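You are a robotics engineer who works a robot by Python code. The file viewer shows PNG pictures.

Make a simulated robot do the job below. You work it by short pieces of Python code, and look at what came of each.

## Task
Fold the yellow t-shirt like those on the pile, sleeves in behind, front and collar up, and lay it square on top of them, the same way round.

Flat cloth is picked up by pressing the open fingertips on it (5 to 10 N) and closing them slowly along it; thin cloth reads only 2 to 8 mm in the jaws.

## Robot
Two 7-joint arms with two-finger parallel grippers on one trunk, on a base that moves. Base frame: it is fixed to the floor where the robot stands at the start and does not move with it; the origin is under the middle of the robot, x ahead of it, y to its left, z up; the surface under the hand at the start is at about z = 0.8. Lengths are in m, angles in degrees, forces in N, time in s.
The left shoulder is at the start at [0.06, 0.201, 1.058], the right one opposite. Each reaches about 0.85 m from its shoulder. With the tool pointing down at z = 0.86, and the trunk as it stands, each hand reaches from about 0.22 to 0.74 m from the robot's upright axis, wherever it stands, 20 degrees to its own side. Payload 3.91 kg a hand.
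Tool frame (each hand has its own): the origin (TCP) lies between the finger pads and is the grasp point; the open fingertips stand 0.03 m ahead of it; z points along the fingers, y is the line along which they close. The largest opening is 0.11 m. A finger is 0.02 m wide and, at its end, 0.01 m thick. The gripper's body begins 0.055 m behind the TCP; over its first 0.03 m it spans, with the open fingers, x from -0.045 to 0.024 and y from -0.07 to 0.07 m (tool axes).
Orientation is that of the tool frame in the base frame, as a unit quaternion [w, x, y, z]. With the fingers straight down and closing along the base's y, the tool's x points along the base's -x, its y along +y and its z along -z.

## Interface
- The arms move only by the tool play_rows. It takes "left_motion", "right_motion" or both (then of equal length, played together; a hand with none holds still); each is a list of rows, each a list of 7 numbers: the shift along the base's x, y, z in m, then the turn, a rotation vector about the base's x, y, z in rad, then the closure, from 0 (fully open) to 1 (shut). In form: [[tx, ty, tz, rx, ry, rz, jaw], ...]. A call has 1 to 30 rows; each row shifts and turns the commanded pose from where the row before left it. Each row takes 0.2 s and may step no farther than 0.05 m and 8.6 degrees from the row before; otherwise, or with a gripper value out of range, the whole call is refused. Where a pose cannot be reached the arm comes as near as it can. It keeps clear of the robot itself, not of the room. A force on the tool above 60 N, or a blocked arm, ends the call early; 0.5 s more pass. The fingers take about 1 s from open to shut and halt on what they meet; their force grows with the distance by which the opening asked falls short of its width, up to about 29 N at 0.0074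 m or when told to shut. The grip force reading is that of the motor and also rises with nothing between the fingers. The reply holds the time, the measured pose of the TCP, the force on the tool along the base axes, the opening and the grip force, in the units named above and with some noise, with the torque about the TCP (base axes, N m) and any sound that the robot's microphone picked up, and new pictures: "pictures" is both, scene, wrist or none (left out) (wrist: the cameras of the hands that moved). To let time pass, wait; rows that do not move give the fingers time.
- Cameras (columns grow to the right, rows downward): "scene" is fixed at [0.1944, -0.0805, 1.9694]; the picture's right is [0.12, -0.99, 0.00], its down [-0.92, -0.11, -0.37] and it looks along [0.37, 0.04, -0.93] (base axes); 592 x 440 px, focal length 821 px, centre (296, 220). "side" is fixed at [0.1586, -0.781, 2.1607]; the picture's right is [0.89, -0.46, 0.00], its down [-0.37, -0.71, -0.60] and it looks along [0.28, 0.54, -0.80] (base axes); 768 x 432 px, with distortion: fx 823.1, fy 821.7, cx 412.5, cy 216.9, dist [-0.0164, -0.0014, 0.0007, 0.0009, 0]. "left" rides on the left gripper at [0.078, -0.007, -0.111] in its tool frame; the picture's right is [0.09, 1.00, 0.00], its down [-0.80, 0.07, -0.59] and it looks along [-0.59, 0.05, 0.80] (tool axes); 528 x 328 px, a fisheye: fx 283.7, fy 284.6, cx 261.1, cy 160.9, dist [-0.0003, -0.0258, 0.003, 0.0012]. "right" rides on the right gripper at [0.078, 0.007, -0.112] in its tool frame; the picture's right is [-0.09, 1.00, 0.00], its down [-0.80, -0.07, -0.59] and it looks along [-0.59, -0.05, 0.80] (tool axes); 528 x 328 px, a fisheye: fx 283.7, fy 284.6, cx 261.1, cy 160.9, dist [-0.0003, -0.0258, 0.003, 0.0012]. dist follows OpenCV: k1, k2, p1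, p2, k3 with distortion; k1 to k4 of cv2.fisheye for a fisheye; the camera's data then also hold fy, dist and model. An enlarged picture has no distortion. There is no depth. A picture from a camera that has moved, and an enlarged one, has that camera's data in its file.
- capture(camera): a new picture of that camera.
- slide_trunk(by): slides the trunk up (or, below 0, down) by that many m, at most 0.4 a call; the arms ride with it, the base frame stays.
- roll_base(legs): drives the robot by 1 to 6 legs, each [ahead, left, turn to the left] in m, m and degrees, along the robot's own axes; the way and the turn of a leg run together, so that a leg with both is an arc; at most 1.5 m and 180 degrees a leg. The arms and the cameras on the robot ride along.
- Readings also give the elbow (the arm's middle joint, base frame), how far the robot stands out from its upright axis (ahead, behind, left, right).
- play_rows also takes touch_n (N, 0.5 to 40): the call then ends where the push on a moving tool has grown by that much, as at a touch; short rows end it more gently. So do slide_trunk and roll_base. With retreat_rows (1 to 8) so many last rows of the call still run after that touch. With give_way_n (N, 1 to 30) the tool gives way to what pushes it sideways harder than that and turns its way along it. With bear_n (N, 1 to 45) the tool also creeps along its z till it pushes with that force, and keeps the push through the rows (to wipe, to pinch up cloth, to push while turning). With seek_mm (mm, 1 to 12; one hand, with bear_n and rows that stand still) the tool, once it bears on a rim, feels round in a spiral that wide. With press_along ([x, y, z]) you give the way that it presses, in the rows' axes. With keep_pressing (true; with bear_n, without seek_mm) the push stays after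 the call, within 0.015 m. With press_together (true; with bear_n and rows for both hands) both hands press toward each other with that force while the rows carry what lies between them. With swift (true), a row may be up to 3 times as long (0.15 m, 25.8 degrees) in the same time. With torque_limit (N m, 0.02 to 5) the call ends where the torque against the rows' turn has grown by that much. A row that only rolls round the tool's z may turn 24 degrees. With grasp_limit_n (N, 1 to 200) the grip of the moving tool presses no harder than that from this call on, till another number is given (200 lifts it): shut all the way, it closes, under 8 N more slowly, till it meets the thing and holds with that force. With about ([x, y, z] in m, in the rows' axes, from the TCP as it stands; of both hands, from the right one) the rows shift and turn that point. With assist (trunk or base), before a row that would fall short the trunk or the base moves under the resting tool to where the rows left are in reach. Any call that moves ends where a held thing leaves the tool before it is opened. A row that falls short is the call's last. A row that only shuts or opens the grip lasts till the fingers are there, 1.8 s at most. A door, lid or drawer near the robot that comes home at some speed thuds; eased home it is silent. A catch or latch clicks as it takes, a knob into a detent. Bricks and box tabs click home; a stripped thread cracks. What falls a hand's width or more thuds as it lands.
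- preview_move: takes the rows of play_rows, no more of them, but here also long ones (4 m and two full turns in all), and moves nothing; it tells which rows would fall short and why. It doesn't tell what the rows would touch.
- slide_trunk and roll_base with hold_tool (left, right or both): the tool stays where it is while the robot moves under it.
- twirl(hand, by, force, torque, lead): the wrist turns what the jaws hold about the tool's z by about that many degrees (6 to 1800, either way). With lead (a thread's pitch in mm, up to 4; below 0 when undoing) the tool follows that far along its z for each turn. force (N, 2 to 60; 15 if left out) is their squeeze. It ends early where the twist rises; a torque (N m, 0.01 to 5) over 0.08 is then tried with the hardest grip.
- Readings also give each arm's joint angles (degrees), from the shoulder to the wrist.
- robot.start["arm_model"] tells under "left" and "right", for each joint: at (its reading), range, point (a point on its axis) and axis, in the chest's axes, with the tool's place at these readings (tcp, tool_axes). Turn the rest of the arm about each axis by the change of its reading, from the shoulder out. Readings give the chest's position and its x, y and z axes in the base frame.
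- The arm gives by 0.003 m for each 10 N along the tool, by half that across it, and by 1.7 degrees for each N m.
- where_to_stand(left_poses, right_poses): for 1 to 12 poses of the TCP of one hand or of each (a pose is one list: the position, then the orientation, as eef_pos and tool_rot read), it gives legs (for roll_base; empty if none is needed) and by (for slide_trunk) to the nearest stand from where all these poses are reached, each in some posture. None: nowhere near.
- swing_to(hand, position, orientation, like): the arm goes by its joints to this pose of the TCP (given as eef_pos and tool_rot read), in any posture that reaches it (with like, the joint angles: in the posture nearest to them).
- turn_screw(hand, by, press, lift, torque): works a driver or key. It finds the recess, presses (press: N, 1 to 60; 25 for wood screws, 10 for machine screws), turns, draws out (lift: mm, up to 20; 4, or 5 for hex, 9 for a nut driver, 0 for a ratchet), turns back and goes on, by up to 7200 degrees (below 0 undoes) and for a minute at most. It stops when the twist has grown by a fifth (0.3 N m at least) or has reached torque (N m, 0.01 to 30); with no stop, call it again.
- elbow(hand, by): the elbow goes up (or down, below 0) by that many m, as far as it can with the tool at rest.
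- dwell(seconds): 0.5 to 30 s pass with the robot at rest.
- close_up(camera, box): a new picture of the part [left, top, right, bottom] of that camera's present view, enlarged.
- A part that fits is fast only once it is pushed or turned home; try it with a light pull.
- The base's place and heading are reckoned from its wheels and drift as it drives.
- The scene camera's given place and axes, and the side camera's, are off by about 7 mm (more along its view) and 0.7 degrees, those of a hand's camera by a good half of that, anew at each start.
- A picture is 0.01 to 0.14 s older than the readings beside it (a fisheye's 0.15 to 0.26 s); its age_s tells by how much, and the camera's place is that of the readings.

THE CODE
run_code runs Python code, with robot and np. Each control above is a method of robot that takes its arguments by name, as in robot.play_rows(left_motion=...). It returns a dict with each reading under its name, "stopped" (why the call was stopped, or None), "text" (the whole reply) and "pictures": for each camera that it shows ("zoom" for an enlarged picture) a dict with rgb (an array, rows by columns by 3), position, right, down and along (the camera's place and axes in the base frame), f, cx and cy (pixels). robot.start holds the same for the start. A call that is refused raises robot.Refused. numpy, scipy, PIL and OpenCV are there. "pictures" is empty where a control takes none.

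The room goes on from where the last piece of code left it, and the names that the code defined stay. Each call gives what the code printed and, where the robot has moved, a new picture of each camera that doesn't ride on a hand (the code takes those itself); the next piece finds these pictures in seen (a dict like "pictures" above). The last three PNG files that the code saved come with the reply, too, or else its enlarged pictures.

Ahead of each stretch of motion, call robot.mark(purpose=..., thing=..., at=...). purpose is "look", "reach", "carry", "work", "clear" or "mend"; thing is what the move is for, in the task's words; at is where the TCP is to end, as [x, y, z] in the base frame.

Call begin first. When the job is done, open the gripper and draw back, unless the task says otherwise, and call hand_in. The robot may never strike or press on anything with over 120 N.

Request:
begin()

```text
The code runs in /workdir/runs/start0.
time: 0.0
left_eef_pos: [0.4206, 0.1473, 1.0526]
left_tool_rot: [-0.001, 0.0, 1.0, 0.0]
left_contact_force: [0.0, 0.0, 0.0]
left_wrist_torque: [0.0, 0.0, 0.0]
left_grip_width: 0.11
left_gripper_force: 0.0
left_joint angles: [-16.1, 18.2, 2.8, 100.8, -21.3, 69.1, 28.0]
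left_elbow: [0.161, 0.284, 1.37]
right_eef_pos: [0.3916, -0.2126, 1.0979]
right_tool_rot: [0.0, 0.0, 1.0, 0.0]
right_contact_force: [0.0, 0.0, 0.0]
right_wrist_torque: [0.0, 0.0, 0.0]
right_grip_width: 0.11
right_gripper_force: 0.0
right_joint angles: [-2.3, 7.4, 11.5, 101.6, -21.5, 77.1, 19.7]
right_elbow: [0.103, -0.315, 1.373]
trunk travel left (down, up): [-0.502, 0.088]
robot x, y, heading: [-0.0001, 0.0006, -0.1]
stands out: [0.47, 0.29, 0.35, 0.38]
chest position: [0.0016, -0.0002, 1.0577]
chest axes: [[1.0, 0.0, -0.0015], [0.0, 1.0, 0.0002], [0.0015, -0.0002, 1.0]]
at 0 s; pictures: scene, side
```

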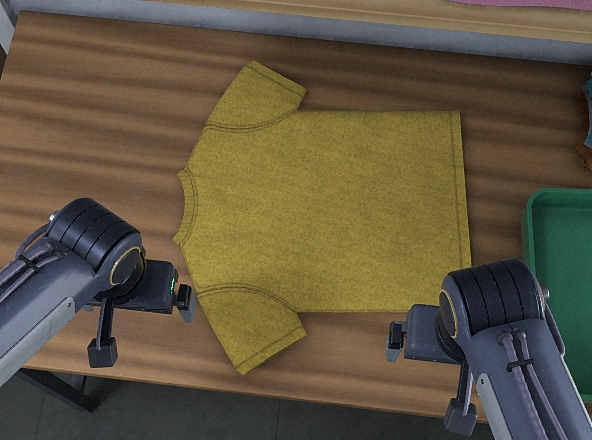

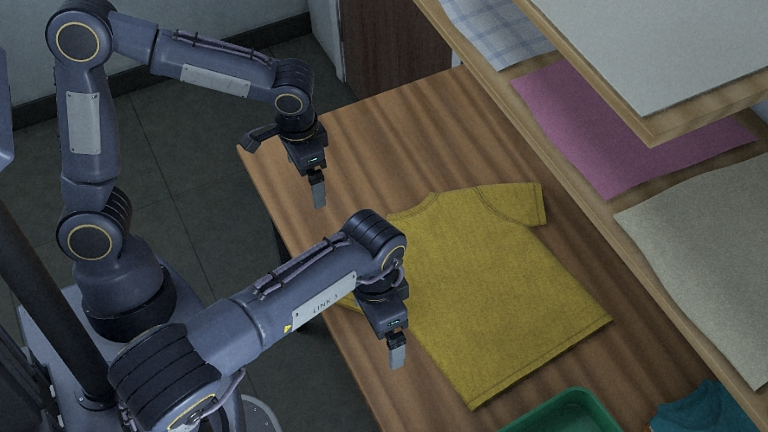

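```python
import numpy as np, cv2
from PIL import Image
print(robot.start.keys())
for k,v in robot.start['pictures'].items():
    print(k,{a:(b if a!='rgb' else b.shape) for a,b in v.items()})
print(robot.start['arm_model'])
pl=robot.capture(camera='left'); pr=robot.capture(camera='right')
print(pl['text'])
L=pl['pictures']['left']; R=pr['pictures']['right']
print({a:(b if a!='rgb' else b.shape) for a,b in L.items()})
Image.fromarray(np.vstack([L['rgb'],R['rgb']])).resize((1056,1312),Image.LANCZOS).save('hands.png')
z=robot.close_up(camera='side',box=[568,319,768,432])
Image.fromarray(z['pictures']['zoom']['rgb']).save('z1.png')
z=robot.close_up(camera='scene',box=[150,40,490,390])
Image.fromarray(z['pictures']['zoom']['rgb']).save('z2.png')
print({a:(b if a!='rgb' else b.shape) for a,b in z['pictures']['zoom'].items()})
```

```text
dict_keys(['stopped', 'text', 'time', 'left_eef_pos', 'left_tool_rot', 'left_contact_force', 'left_wrist_torque', 'left_grip_width', 'left_gripper_force', 'left_joint angles', 'left_elbow', 'right_eef_pos', 'right_tool_rot', 'right_contact_force', 'right_wrist_torque', 'right_grip_width', 'right_gripper_force', 'right_joint angles', 'right_elbow', 'trunk travel left (down, up)', 'robot x, y, heading', 'stands out', 'chest position', 'chest axes', 'pictures', 'arm_model'])
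scene {'position': array([ 0.1944, -0.0805,  1.9694]), 'right': array([ 0.1172, -0.9931,  0.    ]), 'down': array([-0.9235, -0.109 , -0.3679]), 'along': array([ 0.3654,  0.0431, -0.9299]), 'f': 821.1, 'cx': 296.0, 'cy': 220.0, 'age_s': 0.099, 'rgb': (440, 592, 3)}
right {'position': array([ 0.3134, -0.2048,  1.2103]), 'right': array([0.0894, 0.996 , 0.0011]), 'down': array([ 0.8006, -0.0725,  0.5948]), 'along': array([ 0.5926, -0.0522, -0.8039]), 'f': 283.7, 'cx': 261.1, 'cy': 160.9, 'fy': 284.6, 'dist': array([-0.0003, -0.0258,  0.003 ,  0.0012]), 'model': 'fisheye', 'age_s': 0.234, 'rgb': (328, 528, 3)}
left {'position': array([0.3429, 0.1413, 1.1644]), 'right': array([-0.0881,  0.9961,  0.0014]), 'down': array([0.8011, 0.07  , 0.5945]), 'along': array([ 0.5921,  0.0535, -0.8041]), 'f': 283.7, 'cx': 261.1, 'cy': 160.9, 'fy': 284.6, 'dist': array([-0.0003, -0.0258,  0.003 ,  0.0012]), 'model': 'fisheye', 'age_s': 0.173, 'rgb': (328, 528, 3)}
side {'position': array([ 0.1586, -0.781 ,  2.1607]), 'right': array([ 0.889 , -0.4579,  0.    ]), 'down': array([-0.3654, -0.7093, -0.6028]), 'along': array([ 0.2761,  0.5359, -0.7979]), 'f': 823.1, 'cx': 412.5, 'cy': 216.9, 'fy': 821.7, 'dist': array([-0.0164, -0.0014,  0.0007,  0.0009,  0.    ]), 'model': 'radial', 'age_s': 0.121, 'rgb': (432, 768, 3)}
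{'left': {'at': [-16.11, 18.19, 2.83, 100.83, -21.3, 69.11, 27.95], 'range': [[-129.0, 129.0], [-84.0, 118.0], [-147.0, 147.0], [2.0, 152.0], [-164.0, 164.0], [-115.0, 115.0], [-172.0, 172.0]], 'point': [[0.0587, 0.1464, -0.1509], [0.0584, 0.2016, 0.0003], [0.0887, 0.2264, 0.0938], [0.1594, 0.2842, 0.3121], [0.2418, 0.2405, 0.2766], [0.4171, 0.1477, 0.2013], [0.4172, 0.1477, 0.1313]], 'axis': [[-0.0014, 0.3431, 0.9393], [0.278, 0.9024, -0.3292], [-0.2986, -0.2445, -0.9225], [0.3227, 0.8838, -0.3387], [-0.826, 0.4377, 0.3551], [0.4685, 0.8835, 0.0009], [-0.0018, 0.0, 1.0]], 'slides': [False, False, False, False, False, False, False], 'tcp': [0.4175, 0.1477, -0.0037], 'tool_axes': [[-1.0, -0.0003, -0.0018], [-0.0003, 1.0, 0.0], [0.0018, 0.0, -1.0]]}, 'right': {'at': [-2.28, 7.38, 11.47, 101.57, -21.51, 77.06, 19.71], 'range': [[-129.0, 129.0], [-84.0, 118.0], [-147.0, 147.0], [2.0, 152.0], [-164.0, 164.0], [-115.0, 115.0], [-172.0, 172.0]], 'point': [[0.0587, -0.1461, -0.1509], [0.0584, -0.2012, 0.0003], [0.0713, -0.2352, 0.095], [0.1014, -0.3145, 0.3159], [0.1931, -0.2818, 0.2937], [0.3879, -0.2122, 0.2466], [0.388, -0.2122, 0.1766]], 'axis': [[0.0014, 0.3427, -0.9394], [-0.0403, 0.9387, 0.3424], [0.127, -0.3351, 0.9336], [-0.2365, 0.9038, 0.3566], [0.9183, 0.3279, -0.222], [-0.3365, 0.9417, -0.001], [0.0022, -0.0002, -1.0]], 'slides': [False, False, False, False, False, False, False], 'tcp': [0.3883, -0.2122, 0.0416], 'tool_axes': [[-1.0, 0.0008, -0.0022], [0.0008, 1.0, -0.0002], [0.0022, -0.0002, -1.0]]}}
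taken
{'position': array([0.3429, 0.1413, 1.1644]), 'right': array([-0.0881,  0.9961,  0.0014]), 'down': array([0.8011, 0.07  , 0.5945]), 'along': array([ 0.5921,  0.0535, -0.8041]), 'f': 283.7, 'cx': 261.1, 'cy': 160.9, 'fy': 284.6, 'dist': array([-0.0003, -0.0258,  0.003 ,  0.0012]), 'model': 'fisheye', 'age_s': 0.173, 'rgb': (328, 528, 3)}
{'position': array([ 0.1944, -0.0805,  1.9694]), 'right': array([ 0.1172, -0.9931,  0.    ]), 'down': array([-0.9235, -0.109 , -0.3679]), 'along': array([ 0.3654,  0.0431, -0.9299]), 'f': 1032.2, 'cx': 265.8, 'cy': 226.3, 'age_s': 0.099, 'rgb': (440, 592, 3)}
at 0 s; pictures: hands.png, z1.png, z2.png
```

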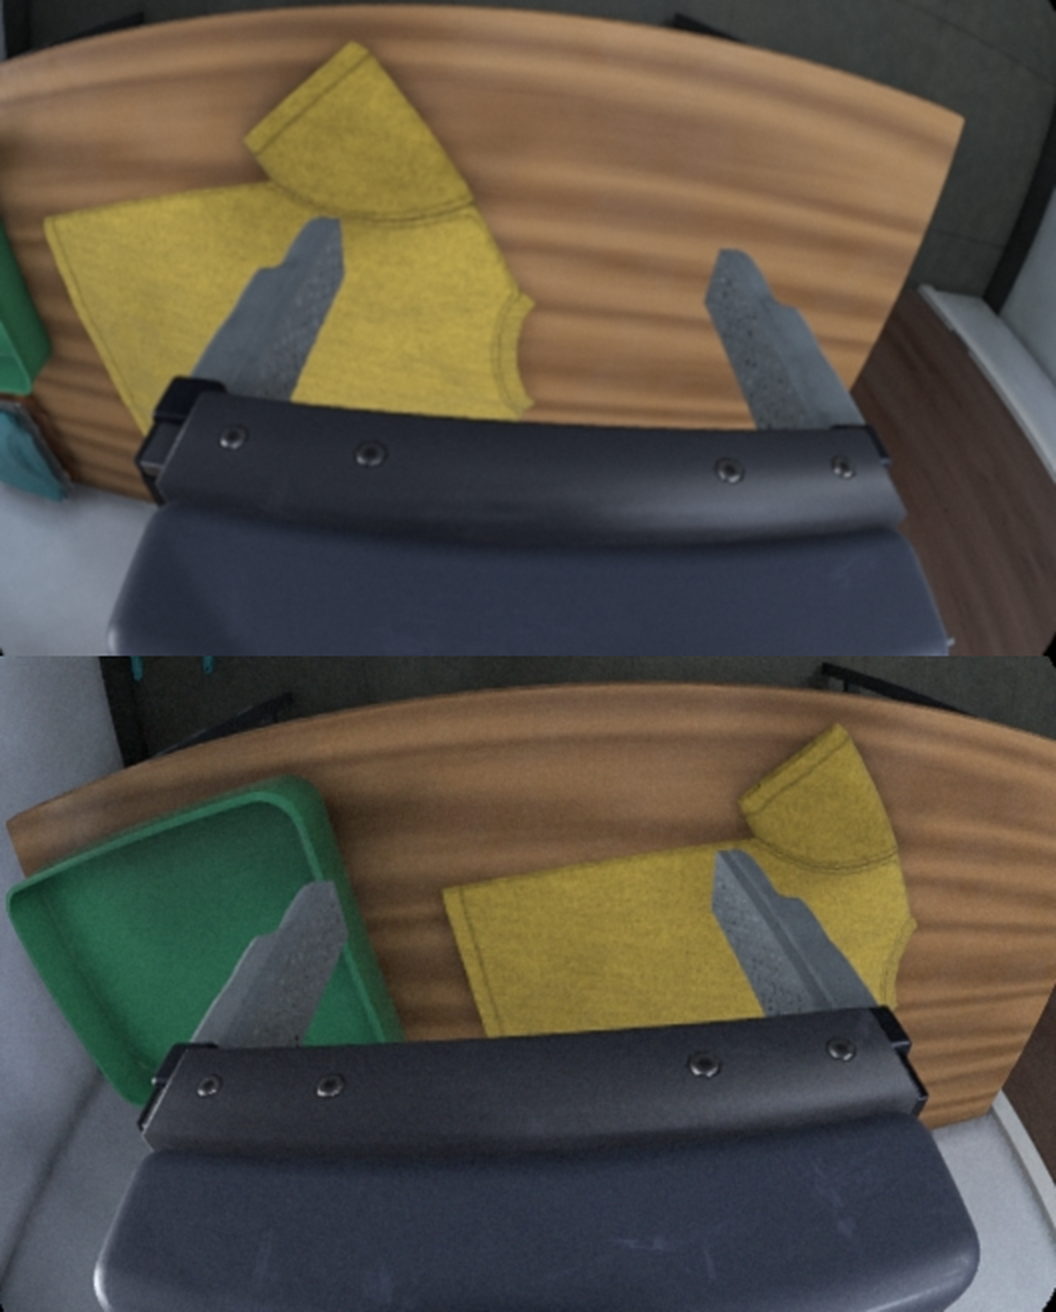

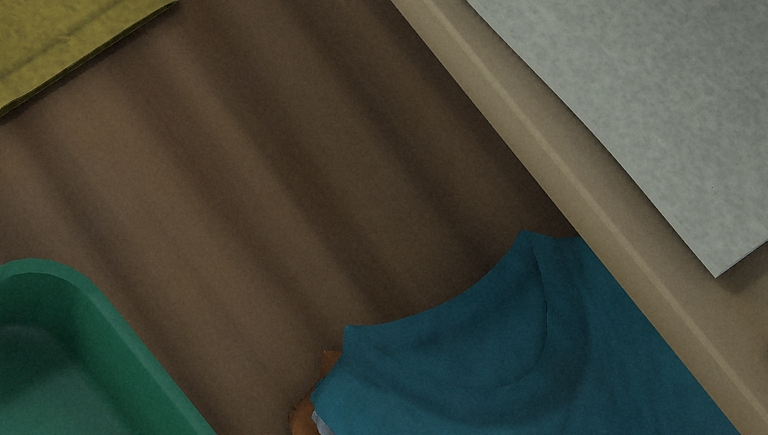

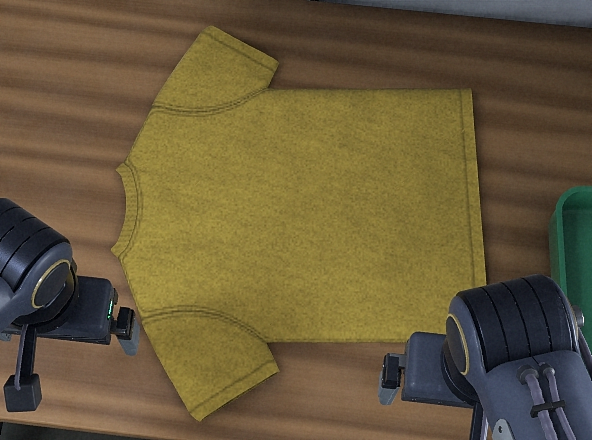

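```python
def proj(c,P):
    P=np.asarray(P,float); d=P-c['position']
    x=d@c['right']; y=d@c['down']; z=d@c['along']
    fx=c['f']; fy=c.get('fy',fx); m=c.get('model')
    if m=='fisheye':
        r=np.hypot(x,y); th=np.arctan2(r,z); k=c['dist']
        td=th*(1+k[0]*th**2+k[1]*th**4+k[2]*th**6+k[3]*th**8)
        s=td/np.maximum(r,1e-9); u=x*s; v=y*s
    else:
        u=x/z; v=y/z
        if m=='radial':
            k1,k2,p1,p2,k3=c['dist']; r2=u*u+v*v; g=1+k1*r2+k2*r2**2+k3*r2**3
            u,v=u*g+2*p1*u*v+p2*(r2+2*u*u), v*g+p1*(r2+2*v*v)+2*p2*u*v
    return np.stack([fx*u+c['cx'],fy*v+c['cy']],-1)
def ray(c,uv):
    fx=c['f']; fy=c.get('fy',fx); m=c.get('model')
    K=np.array([[fx,0,c['cx']],[0,fy,c['cy']],[0,0,1.]])
    p=np.array(uv,float).reshape(1,1,2)
    if m=='fisheye': n=cv2.fisheye.undistortPoints(p,K,np.array(c['dist'],float).reshape(4,1)).ravel()
    elif m=='radial': n=cv2.undistortPoints(p,K,np.array(c['dist'],float)).ravel()
    else: n=np.array([(uv[0]-c['cx'])/fx,(uv[1]-c['cy'])/fy])
    d=n[0]*c['right']+n[1]*c['down']+c['along']; return d/np.linalg.norm(d)
def onz(c,uv,z):
    d=ray(c,uv); return c['position']+d*(z-c['position'][2])/d[2]
def tri(obs):
    A=np.zeros((3,3)); b=np.zeros(3)
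    for c,uv in obs:
        d=ray(c,uv); M=np.eye(3)-np.outer(d,d); A+=M; b+=M@c['position']
    p=np.linalg.solve(A,b)
    return p,[np.round(proj(c,p)-uv,1) for c,uv in obs]
def ortho(c,z,xr=(0.25,1.05),yr=(-0.9,0.5),res=0.001,grid=0.05,gain=1.0):
    xs=np.arange(xr[1],xr[0],-res); ys=np.arange(yr[1],yr[0],-res)
    X,Y=np.meshgrid(xs,ys,indexing='ij')
    P=np.stack([X,Y,np.full_like(X,z)],-1)
    uv=proj(c,P).astype(np.float32)
    im=cv2.remap(c['rgb'],uv[...,0],uv[...,1],cv2.INTER_CUBIC)
    im=np.clip(im.astype(float)*gain,0,255).astype(np.uint8)
    if grid:
        ov=im.copy()
        for x in np.arange(np.ceil(xr[0]/grid)*grid,xr[1],grid):
            r=int(round((xr[1]-x)/res)); cv2.line(ov,(0,r),(im.shape[1],r),(255,255,255),1)
        for y in np.arange(np.ceil(yr[0]/grid)*grid,yr[1],grid):
            q=int(round((yr[1]-y)/res)); cv2.line(ov,(q,0),(q,im.shape[0]),(255,255,255),1)
        im=cv2.addWeighted(ov,0.25,im,0.75,0)
        for x in np.arange(np.ceil(xr[0]/grid)*grid,xr[1],grid):
            r=int(round((xr[1]-x)/res)); cv2.putText(im,'%.2f'%x,(2,r-2),0,0.4,(255,255,255),1)
        for y in np.arange(np.ceil(yr[0]/grid)*grid,yr[1],grid):
            q=int(round((yr[1]-y)/res)); cv2.putText(im,'%.2f'%y,(q-18,12),0,0.38,(255,255,255),1)
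    return im
def save(im,n): Image.fromarray(im).save(n)
S0=robot.start['pictures']['scene']; D0=robot.start['pictures']['side']
for nm,a,b in [('hem far',(459,111),(612,320)),('sleeve far top',(250,60),(540,183)),('sleeve far low',(308,90),(546,224)),('collar far',(177,174),(433,192))]:
    print(nm,tri([(S0,a),(D0,b)]))
save(ortho(S0,0.8),'o1.png'); save(ortho(D0,0.8,gain=1.4),'o2.png'); save(ortho(L,0.8),'o3.png')
```

```text
hem far (array([ 0.85214219, -0.2629297 ,  0.81962569]), [array([-0.1,  5.2]), array([ 3.3, -3. ])])
sleeve far top (array([0.90920386, 0.0790452 , 0.81985843]), [array([0.1, 3.6]), array([ 2., -2.])])
sleeve far low (array([ 0.85944366, -0.02137985,  0.82643183]), [array([0.1, 4.4]), array([ 2.5, -2.4])])
collar far (array([0.69808245, 0.16425375, 0.8134064 ]), [array([-0.,  3.]), array([ 1.7, -1.4])])
at 0 s; pictures: o1.png, o2.png, o3.png
```

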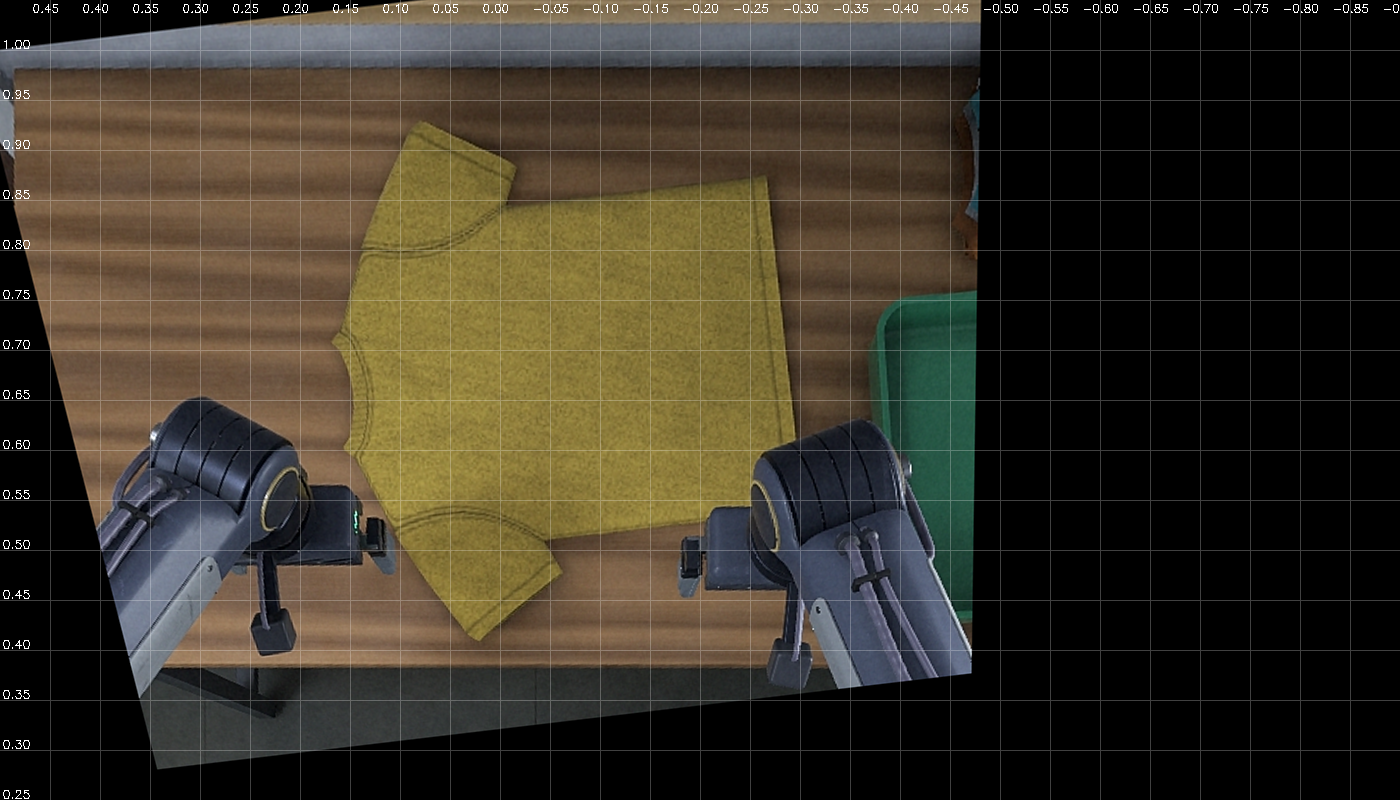

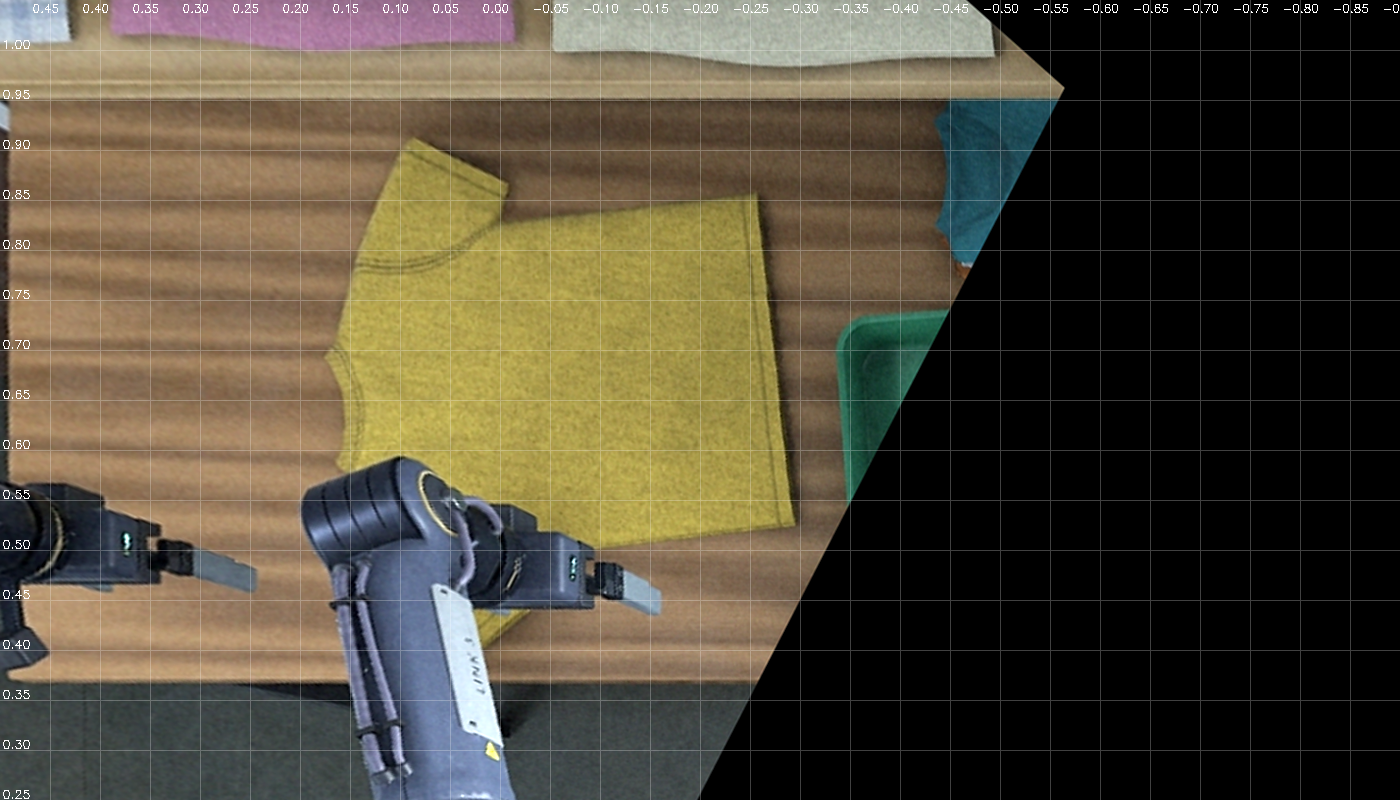

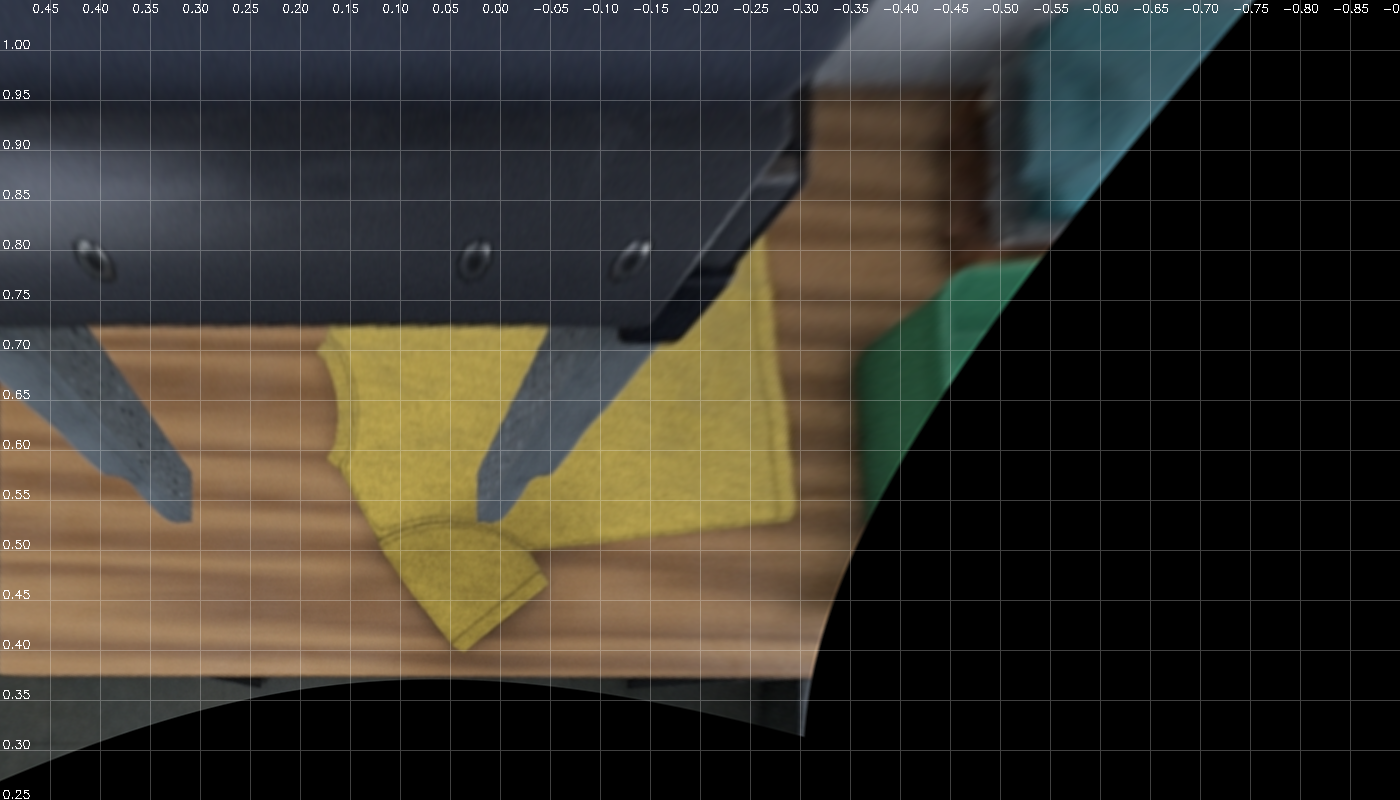

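```python
z=robot.close_up(camera='side',box=[0,180,400,432]); save(np.clip(z['pictures']['zoom']['rgb']*1.6,0,255).astype(np.uint8),'z1.png')
save(ortho(R,0.8,xr=(0.1,1.05),yr=(-1.1,0.5),res=0.0012),'o3.png')
z=robot.close_up(camera='scene',box=[392,0,592,200]); save(z['pictures']['zoom']['rgb'],'z2.png')
from scipy.spatial.transform import Rotation as Ro
def q_of(Rm):
    q=Ro.from_matrix(Rm).as_quat(); return [q[3],q[0],q[1],q[2]]
def R_of(q): return Ro.from_quat([q[1],q[2],q[3],q[0]]).as_matrix()
R0=np.diag([-1.,1,-1])
def Rz(a): return Ro.from_euler('z',a,degrees=True).as_matrix()
def Ry(a): return Ro.from_euler('y',a,degrees=True).as_matrix()
def Rx(a): return Ro.from_euler('x',a,degrees=True).as_matrix()
r=robot.where_to_stand(left_poses=[[0.89,0.06,0.83]+q_of(Rz(-85)@R0)],right_poses=[[0.84,-0.24,0.83]+q_of(Rz(95)@R0)])
print(r)
r=robot.where_to_stand(left_poses=[[0.89,0.06,0.83]+q_of(Rz(-85)@R0),[0.42,0.03,0.83]+q_of(Rz(-85)@R0)],right_poses=[[0.84,-0.24,0.83]+q_of(Rz(95)@R0),[0.54,-0.27,0.83]+q_of(Rz(95)@R0)])
print(r)
```

```text
{'stopped': None, 'text': 'legs: None\nby: None', 'legs': None, 'by': None, 'pictures': {}}
{'stopped': None, 'text': 'legs: None\nby: None', 'legs': None, 'by': None, 'pictures': {}}
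at 0 s; pictures: scene, side, z1.png, o3.png, z2.png
```

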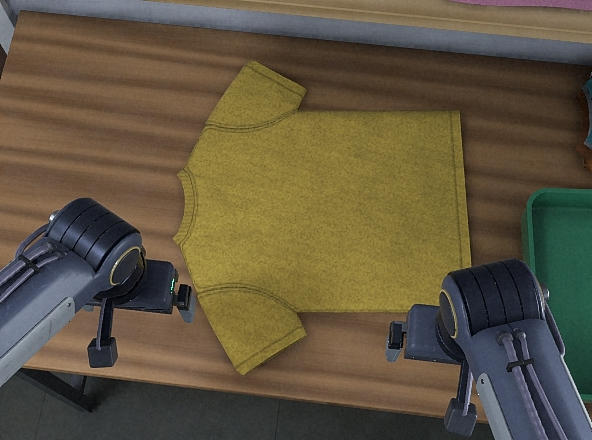

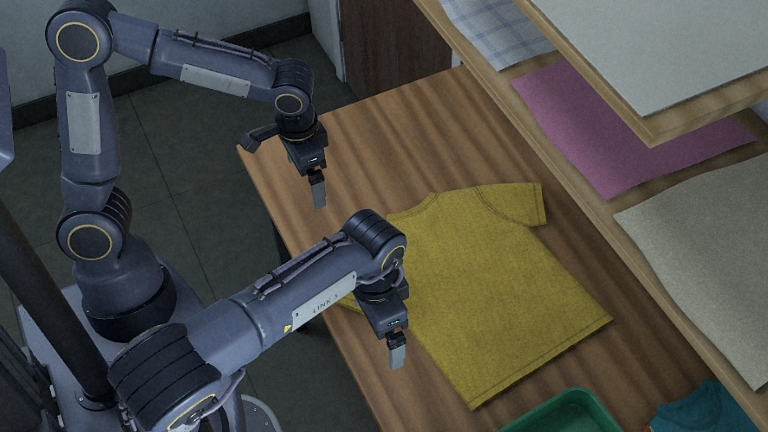

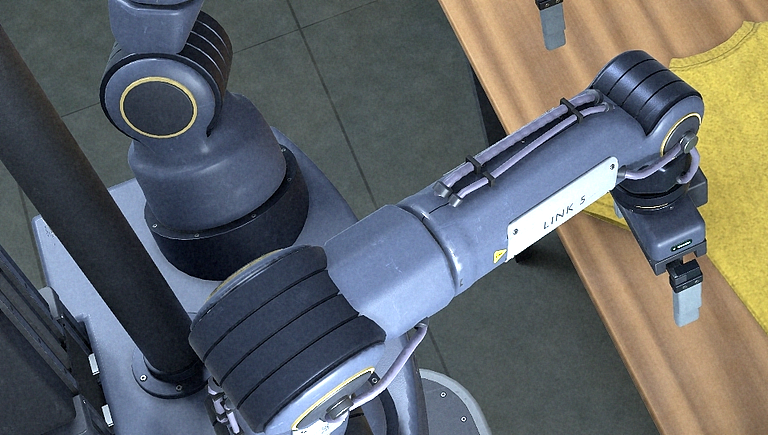

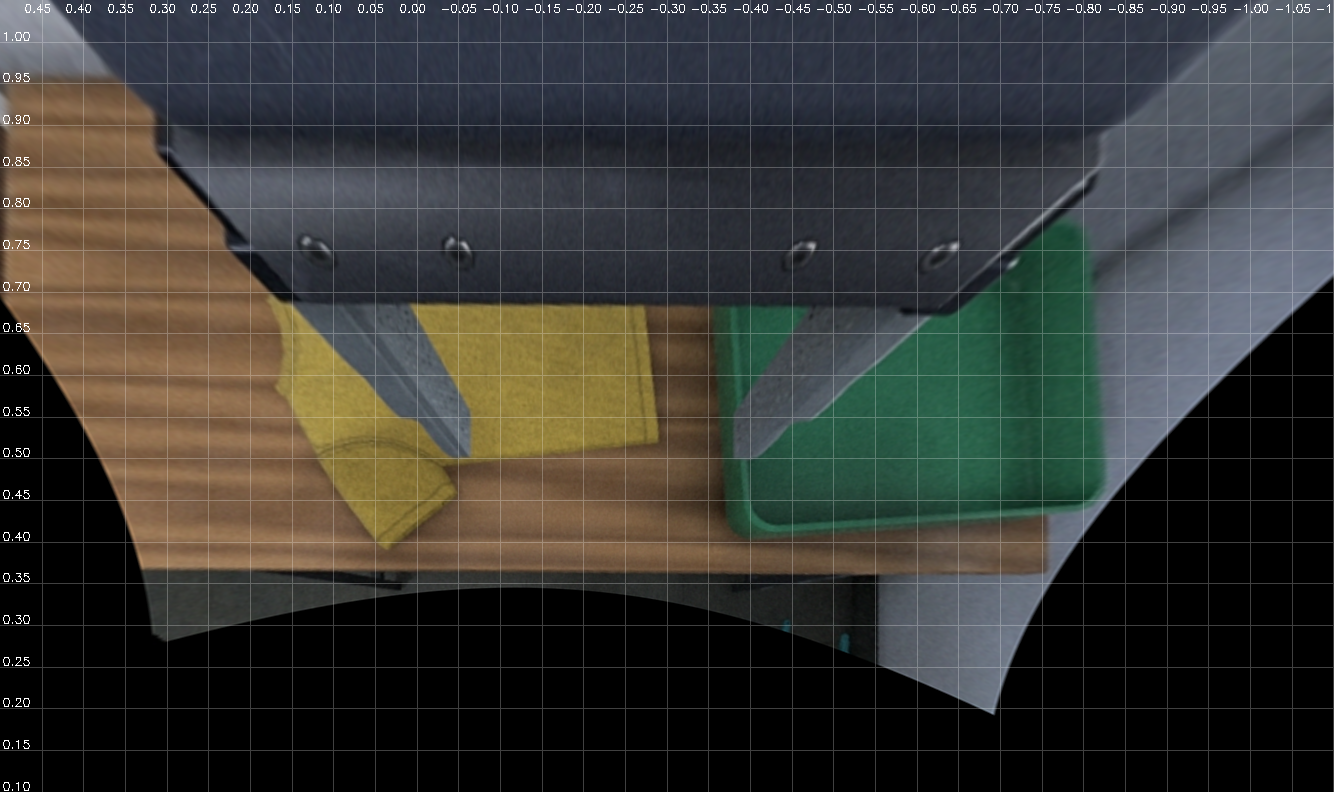

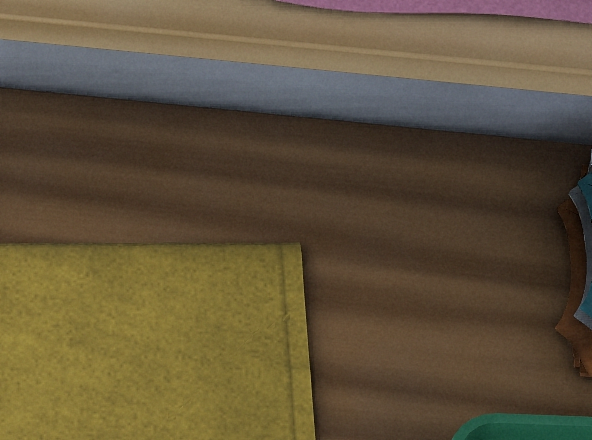

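```python
for x in [0.70,0.75,0.78,0.81,0.84,0.87,0.9,0.95]:
    for yaw,tilt in [(0,0),(-85,0),(0,-30)]:
        r=robot.where_to_stand(left_poses=[[x,0.06,0.83]+q_of(Ry(tilt)@Rz(yaw)@R0)])
        print(x,yaw,tilt,r['legs'],r['by'])
```

```text
0.7 0 0 [[0.15, 0.0, 0.0]] 0.0
0.7 -85 0 [[0.15, 0.0, 0.0]] 0.0
0.7 0 -30 [[0.075, 0.0, 0.0]] 0.0
0.75 0 0 [[0.225, 0.0, 0.0]] -0.2
0.75 -85 0 [[0.225, 0.0, 0.0]] -0.2
0.75 0 -30 [[0.075, -0.075, 0.0]] 0.0
0.78 0 0 [[0.225, -0.15, 0.0]] -0.2
0.78 -85 0 [[0.225, -0.15, 0.0]] -0.2
0.78 0 -30 [[0.15, 0.0, 0.0]] 0.0
0.81 0 0 [[0.225, 0.0, 0.0], [0.0, 0.0, -15.0]] -0.2
0.81 -85 0 [[0.225, 0.0, 0.0], [0.0, 0.0, -15.0]] -0.2
0.81 0 -30 [[0.15, 0.0, 0.0]] 0.0
0.84 0 0 [[0.225, 0.0, 0.0], [0.0, 0.0, -30.0]] -0.2
0.84 -85 0 [[0.225, 0.0, 0.0], [0.0, 0.0, -30.0]] -0.2
0.84 0 -30 [[0.075, 0.0, 0.0], [0.0, 0.0, -30.0]] 0.0
0.87 0 0 [[0.225, -0.075, 0.0], [0.0, 0.0, -30.0]] -0.2
0.87 -85 0 [[0.225, -0.075, 0.0], [0.0, 0.0, -30.0]] -0.2
0.87 0 -30 [[0.225, -0.075, 0.0]] -0.2
0.9 0 0 [[0.225, 0.0, 0.0], [0.0, 0.0, -60.0]] -0.2
0.9 -85 0 [[0.225, 0.0, 0.0], [0.0, 0.0, -60.0]] -0.2
0.9 0 -30 [[0.225, 0.0, 0.0], [0.0, 0.0, -15.0]] -0.2
0.95 0 0 [[0.225, 0.0, 0.0], [0.0, 0.0, -60.0]] -0.2
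0.95 -85 0 [[0.225, 0.0, 0.0], [0.0, 0.0, -60.0]] -0.2
0.95 0 -30 [[0.225, 0.0, 0.0], [0.0, 0.0, -30.0]] -0.2
at 0 s; pictures: scene, side
```

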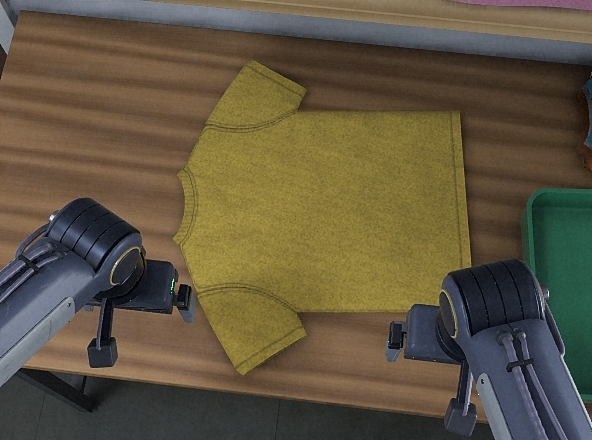

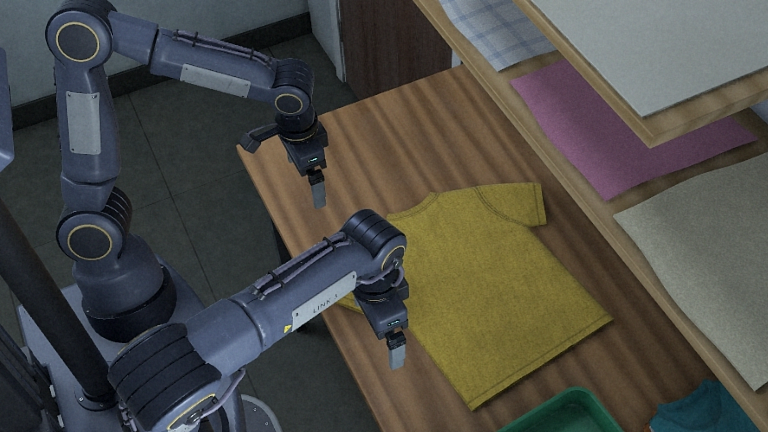

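```python
CORR={}
def fix(c,name):
    c=dict(c)
    if name in CORR:
        dp,dr=CORR[name]   # in camera axes
        M=np.stack([c['right'],c['down'],c['along']],1)
        c['position']=c['position']+M@dp
        M=M@Ro.from_rotvec(dr).as_matrix()
        c['right'],c['down'],c['along']=M[:,0],M[:,1],M[:,2]
    return c
def zoom(cam,box):
    return robot.close_up(camera=cam,box=[int(b) for b in box])['pictures']['zoom']
def tile(cam,full,uv,half=20,size=300):
    H,W=full['rgb'].shape[:2]
    u,v=uv; box=[max(0,u-50),max(0,v-37),min(W,u+50),min(H,v+37)]
    zc=zoom(cam,box)
    # resample into the full picture's pixel coordinates
    us=np.linspace(u-half,u+half,size+1)[:-1]; vs=np.linspace(v-half,v+half,size+1)[:-1]
    c=[[proj(zc,full['position']+ray(full,(a,b))) for a in (us[0],us[-1])] for b in (vs[0],vs[-1])]
    Hm=cv2.getPerspectiveTransform(np.float32([[0,0],[size-1,0],[0,size-1],[size-1,size-1]]),np.float32(c).reshape(4,2))
    im=cv2.warpPerspective(zc['rgb'],Hm,(size,size),flags=cv2.WARP_INVERSE_MAP|cv2.INTER_CUBIC)
    im=np.clip(im*1.5,0,255).astype(np.uint8)
    for k in range(-half,half,5):
        p=int((k+half)*size/(2*half))
        cv2.line(im,(p,0),(p,6),(255,255,255),1); cv2.line(im,(0,p),(6,p),(255,255,255),1)
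    cv2.drawMarker(im,(size//2,size//2),(255,0,0),cv2.MARKER_CROSS,14,1)
    cv2.putText(im,'%s %d,%d'%(cam,u,v),(10,size-8),0,0.5,(255,255,255),1)
    return im
def sheet(ims,n=5):
    while len(ims)%n: ims.append(np.zeros_like(ims[0]))
    return np.vstack([np.hstack(ims[i:i+n]) for i in range(0,len(ims),n)])
sp=[(459,111),(250,60),(308,90),(177,174),(173,239),(243,375),(307,335),(298,312),(298,111),(21,12)]
dp=[(612,320),(540,183),(546,224),(433,192),(471,410),(237,145),(465,65),(320,207),(397,368),(607,199)]
save(sheet([tile('scene',S0,p) for p in sp]+[tile('side',D0,p) for p in dp]),'t1.png')
def tile2(full,uv,half=20,size=300):
    u,v=uv; s=2*half/size
    im=cv2.warpAffine(full['rgb'],np.float32([[s,0,u-half],[0,s,v-half]]),(size,size),flags=cv2.WARP_INVERSE_MAP|cv2.INTER_CUBIC)
    cv2.drawMarker(im,(size//2,size//2),(255,0,0),cv2.MARKER_CROSS,14,1)
    cv2.putText(im,'%d,%d'%(u,v),(10,size-8),0,0.5,(255,255,255),1)
    return im
lp=[(22,108),(177,20),(122,71),(267,151),(266,204),(482,59),(163,109),(365,125)]
rp=[(222,117),(420,33),(369,73),(458,133),(3,83),(160,113),(364,97)]
save(sheet([tile2(L,p) for p in lp]+[tile2(R,p) for p in rp]),'t2.png')
```

```text
at 0 s; pictures: t1.png, t2.png
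```

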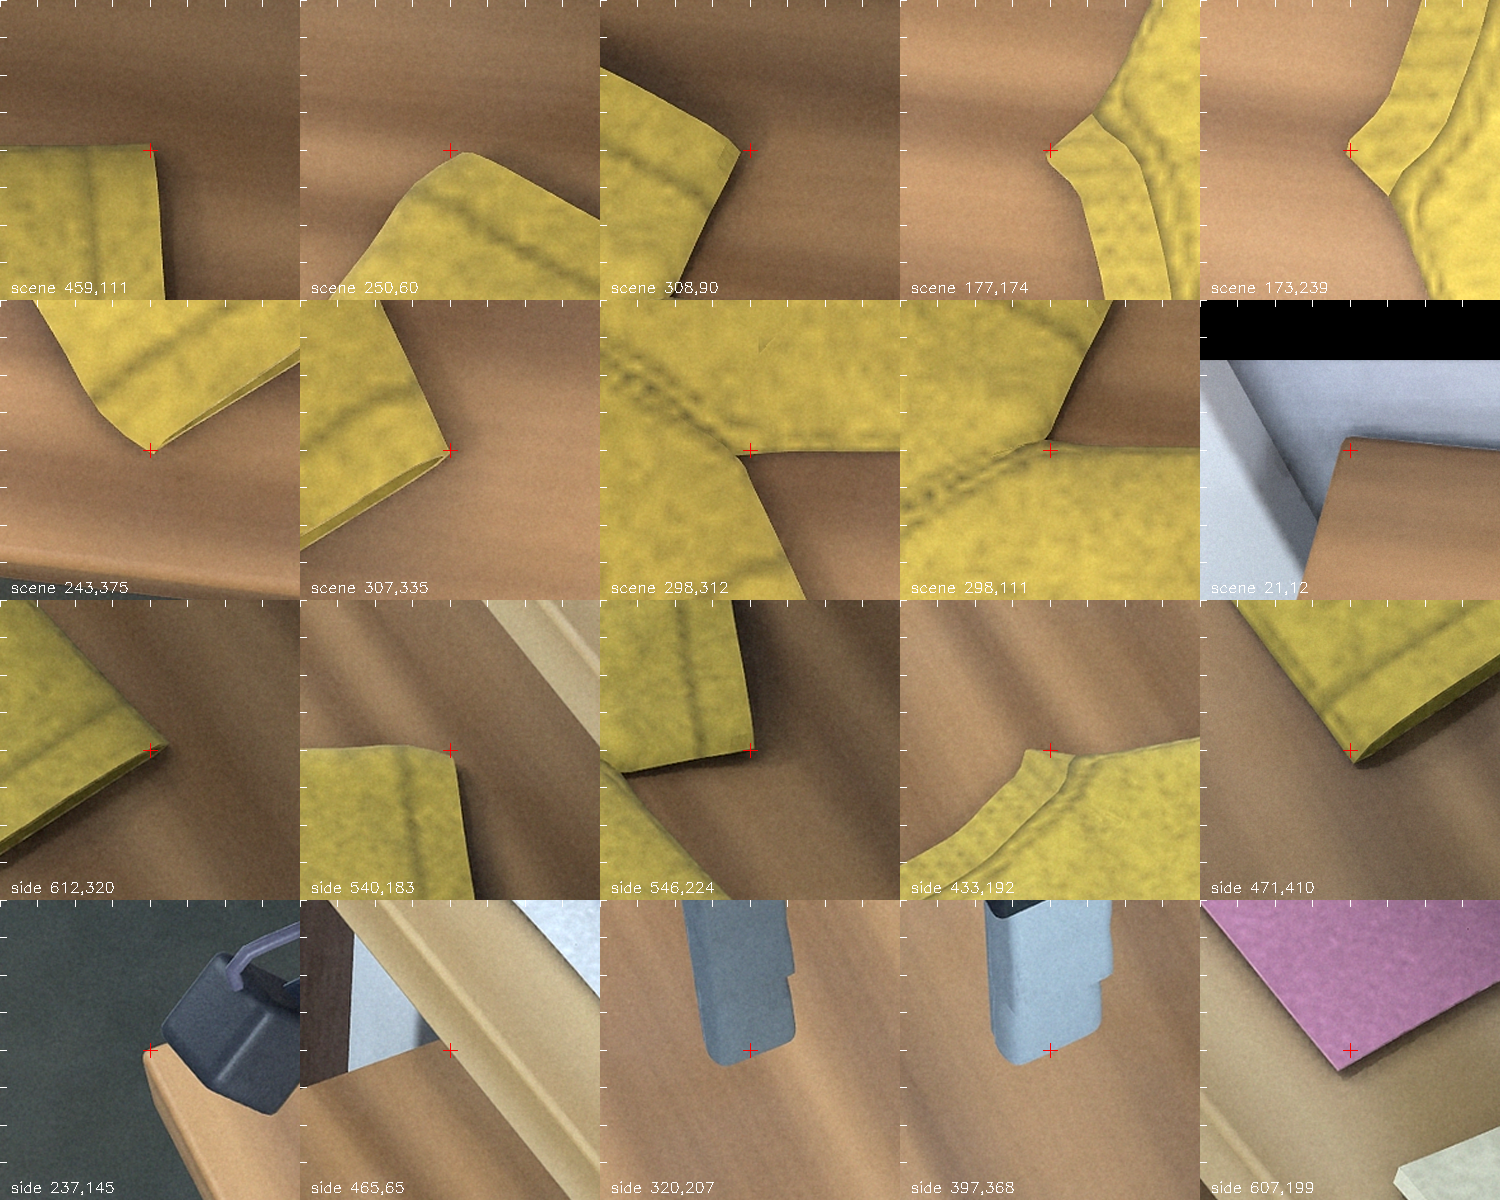

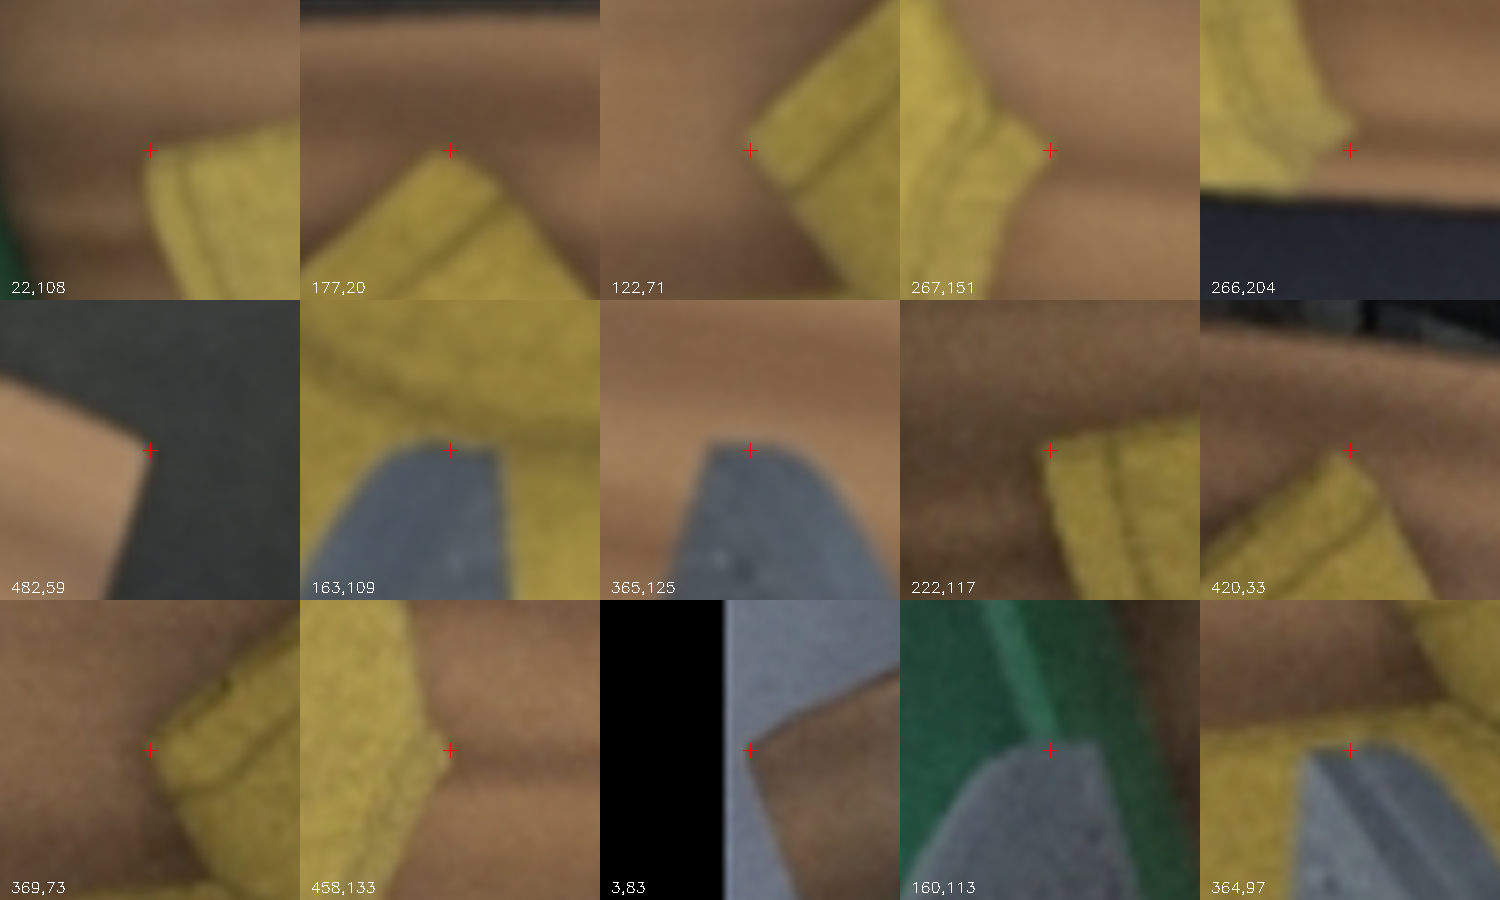

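```python
from scipy.optimize import least_squares
cams={'scene':S0,'side':D0,'left':L,'right':R}
OBS={
'hemF':{'scene':(459.4,110.3),'side':(614.2,319.2)},
'slvFt':{'scene':(252,60.3),'side':(540.4,183.8)},
'slvFl':{'scene':(306.7,90.3),'side':(546.4,223.8)},
'colF':{'scene':(176.4,174.6),'side':(429.9,191.9),'left':(267,201.3)},
'colN':{'scene':(172.4,238.8),'left':(267,151),'right':(458,133.5)},
'slvNt':{'scene':(243.3,375.3),'left':(176.6,19.3),'right':(418.5,32.8)},
'slvNl':{'scene':(307,335.4),'left':(121.2,69.6),'right':(368.8,73)},
'hemN':{'side':(471.4,411.8),'left':(21.5,108.3),'right':(220.7,116.2)},
'tabFL':{'side':(236,145),'left':(482.3,58.6)},
}
names=list(OBS); cn=list(cams)
P0=np.array([tri([(cams[c],uv) for c,uv in OBS[n].items()])[0] for n in names])
le=np.array(robot.start['left_eef_pos']); re_=np.array(robot.start['right_eef_pos'])
KN=[('side',le+[0,-0.060,-0.03],(320.3,207.2)),('side',re_+[0,-0.060,-0.03],(398,368))]
def res(x):
    for i,c in enumerate(cn): CORR[c]=(x[6*i:6*i+3],x[6*i+3:6*i+6])
    cc={c:fix(cams[c],c) for c in cn}
    zt=x[24]; P=x[25:].reshape(-1,3); r=[]
    for n,p in zip(names,P):
        for c,uv in OBS[n].items(): r+=list((proj(cc[c],p)-uv)/0.7)
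        r.append((p[2]-(zt+(0.004 if n!='tabFL' else 0)))/0.002)
    for c,p,uv in KN: r+=list((proj(cc[c],p)-uv)/1.5)
    for i,c in enumerate(cn):
        s=1 if i<2 else 0.55
        r+=list(x[6*i:6*i+3]/(s*np.array([0.004,0.004,0.007])))+list(x[6*i+3:6*i+6]/(s*np.radians(0.45)))
    r.append((zt-0.8)/0.02)
    return np.array(r)
sol=least_squares(res,np.r_[np.zeros(24),0.8,P0.ravel()],x_scale=0.01); rr=res(sol.x)
print('cost',sol.cost,'table z',sol.x[24])
for c in cn: print(c,np.round(CORR[c][0]*1000,1),np.round(np.degrees(CORR[c][1]),2))
PT=dict(zip(names,sol.x[25:].reshape(-1,3)))
for n in names: print(n,PT[n].round(4))
S=fix(S0,'scene'); D=fix(D0,'side'); ZT=sol.x[24]
for n,uv in [('pitN',(296.2,312.8)),('pitF',(297.4,109.6)),('shF',(205,126)),('shN',(196,292)),('tabBL',(20.5,10.3))]:
    PT[n]=onz(S,uv,ZT+0.004); print(n,PT[n].round(4))
# shelf: lower front edge as a line along y
for zz in [1.2,1.25,1.3,1.35,1.4,1.45]:
    print(zz,onz(S,(392,13.2),zz).round(3),onz(S,(591,32),zz).round(3),onz(D,(464,63.5),zz).round(3),onz(D,(720.4,379.5),zz).round(3))
print('pile collar tips',[onz(D,(568+u*200/768,319+v*113/435),0.85).round(3) for u,v in [(345,325),(522,229),(312,402)]],[onz(S,(492+(u-296)/2.2,v/2.2),0.85).round(3) for u,v in [(577,181),(588,310)]])
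```

```text
cost 7.599755866991327 table z 0.7979676635974982
scene [-3.4  1.8 -3.7] [-0.42 -0.65  0.29]
side [-0.7 -2.6  4. ] [ 0.19 -0.11  0.18]
left [-0.2 -1.  -1.5] [0.15 0.   0.09]
right [0.7 2.1 0.9] [-0.23  0.12  0.03]
hemF [ 0.8567 -0.2494  0.8017]
slvFt [0.9127 0.0952 0.8021]
slvFl [ 0.8659 -0.001   0.8023]
colF [0.6936 0.1839 0.803 ]
colN [0.588  0.1725 0.8013]
slvNt [0.3946 0.0376 0.801 ]
slvNl [ 0.4634 -0.047   0.8026]
hemN [ 0.5241 -0.2876  0.8018]
tabFL [0.3742 0.5063 0.798 ]
pitN [ 0.4947 -0.0275  0.802 ]
pitF [0.8292 0.0098 0.802 ]
shF [0.7834 0.1534 0.802 ]
shN [0.5093 0.1235 0.802 ]
tabBL [0.9676 0.5011 0.802 ]
1.2 [ 0.745 -0.111  1.2  ] [ 0.744 -0.33   1.2  ] [0.722 0.125 1.2  ] [ 0.72  -0.539  1.2  ]
1.25 [ 0.709 -0.109  1.25 ] [ 0.708 -0.314  1.25 ] [0.692 0.078 1.25 ] [ 0.691 -0.552  1.25 ]
1.3 [ 0.673 -0.106  1.3  ] [ 0.672 -0.297  1.3  ] [0.663 0.031 1.3  ] [ 0.662 -0.564  1.3  ]
1.35 [ 0.637 -0.104  1.35 ] [ 0.636 -0.281  1.35 ] [ 0.634 -0.016  1.35 ] [ 0.633 -0.576  1.35 ]
1.4 [ 0.601 -0.102  1.4  ] [ 0.6   -0.265  1.4  ] [ 0.604 -0.063  1.4  ] [ 0.603 -0.589  1.4  ]
1.45 [ 0.565 -0.1    1.45 ] [ 0.565 -0.248  1.45 ] [ 0.575 -0.11   1.45 ] [ 0.574 -0.601  1.45 ]
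pile collar tips [array([ 0.801, -0.438,  0.85 ]), array([ 0.901, -0.438,  0.85 ]), array([ 0.766, -0.461,  0.85 ])] [array([ 0.906, -0.488,  0.85 ]), array([ 0.804, -0.493,  0.85 ])]
at 0 s; pictures: none, as the robot has not moved
```

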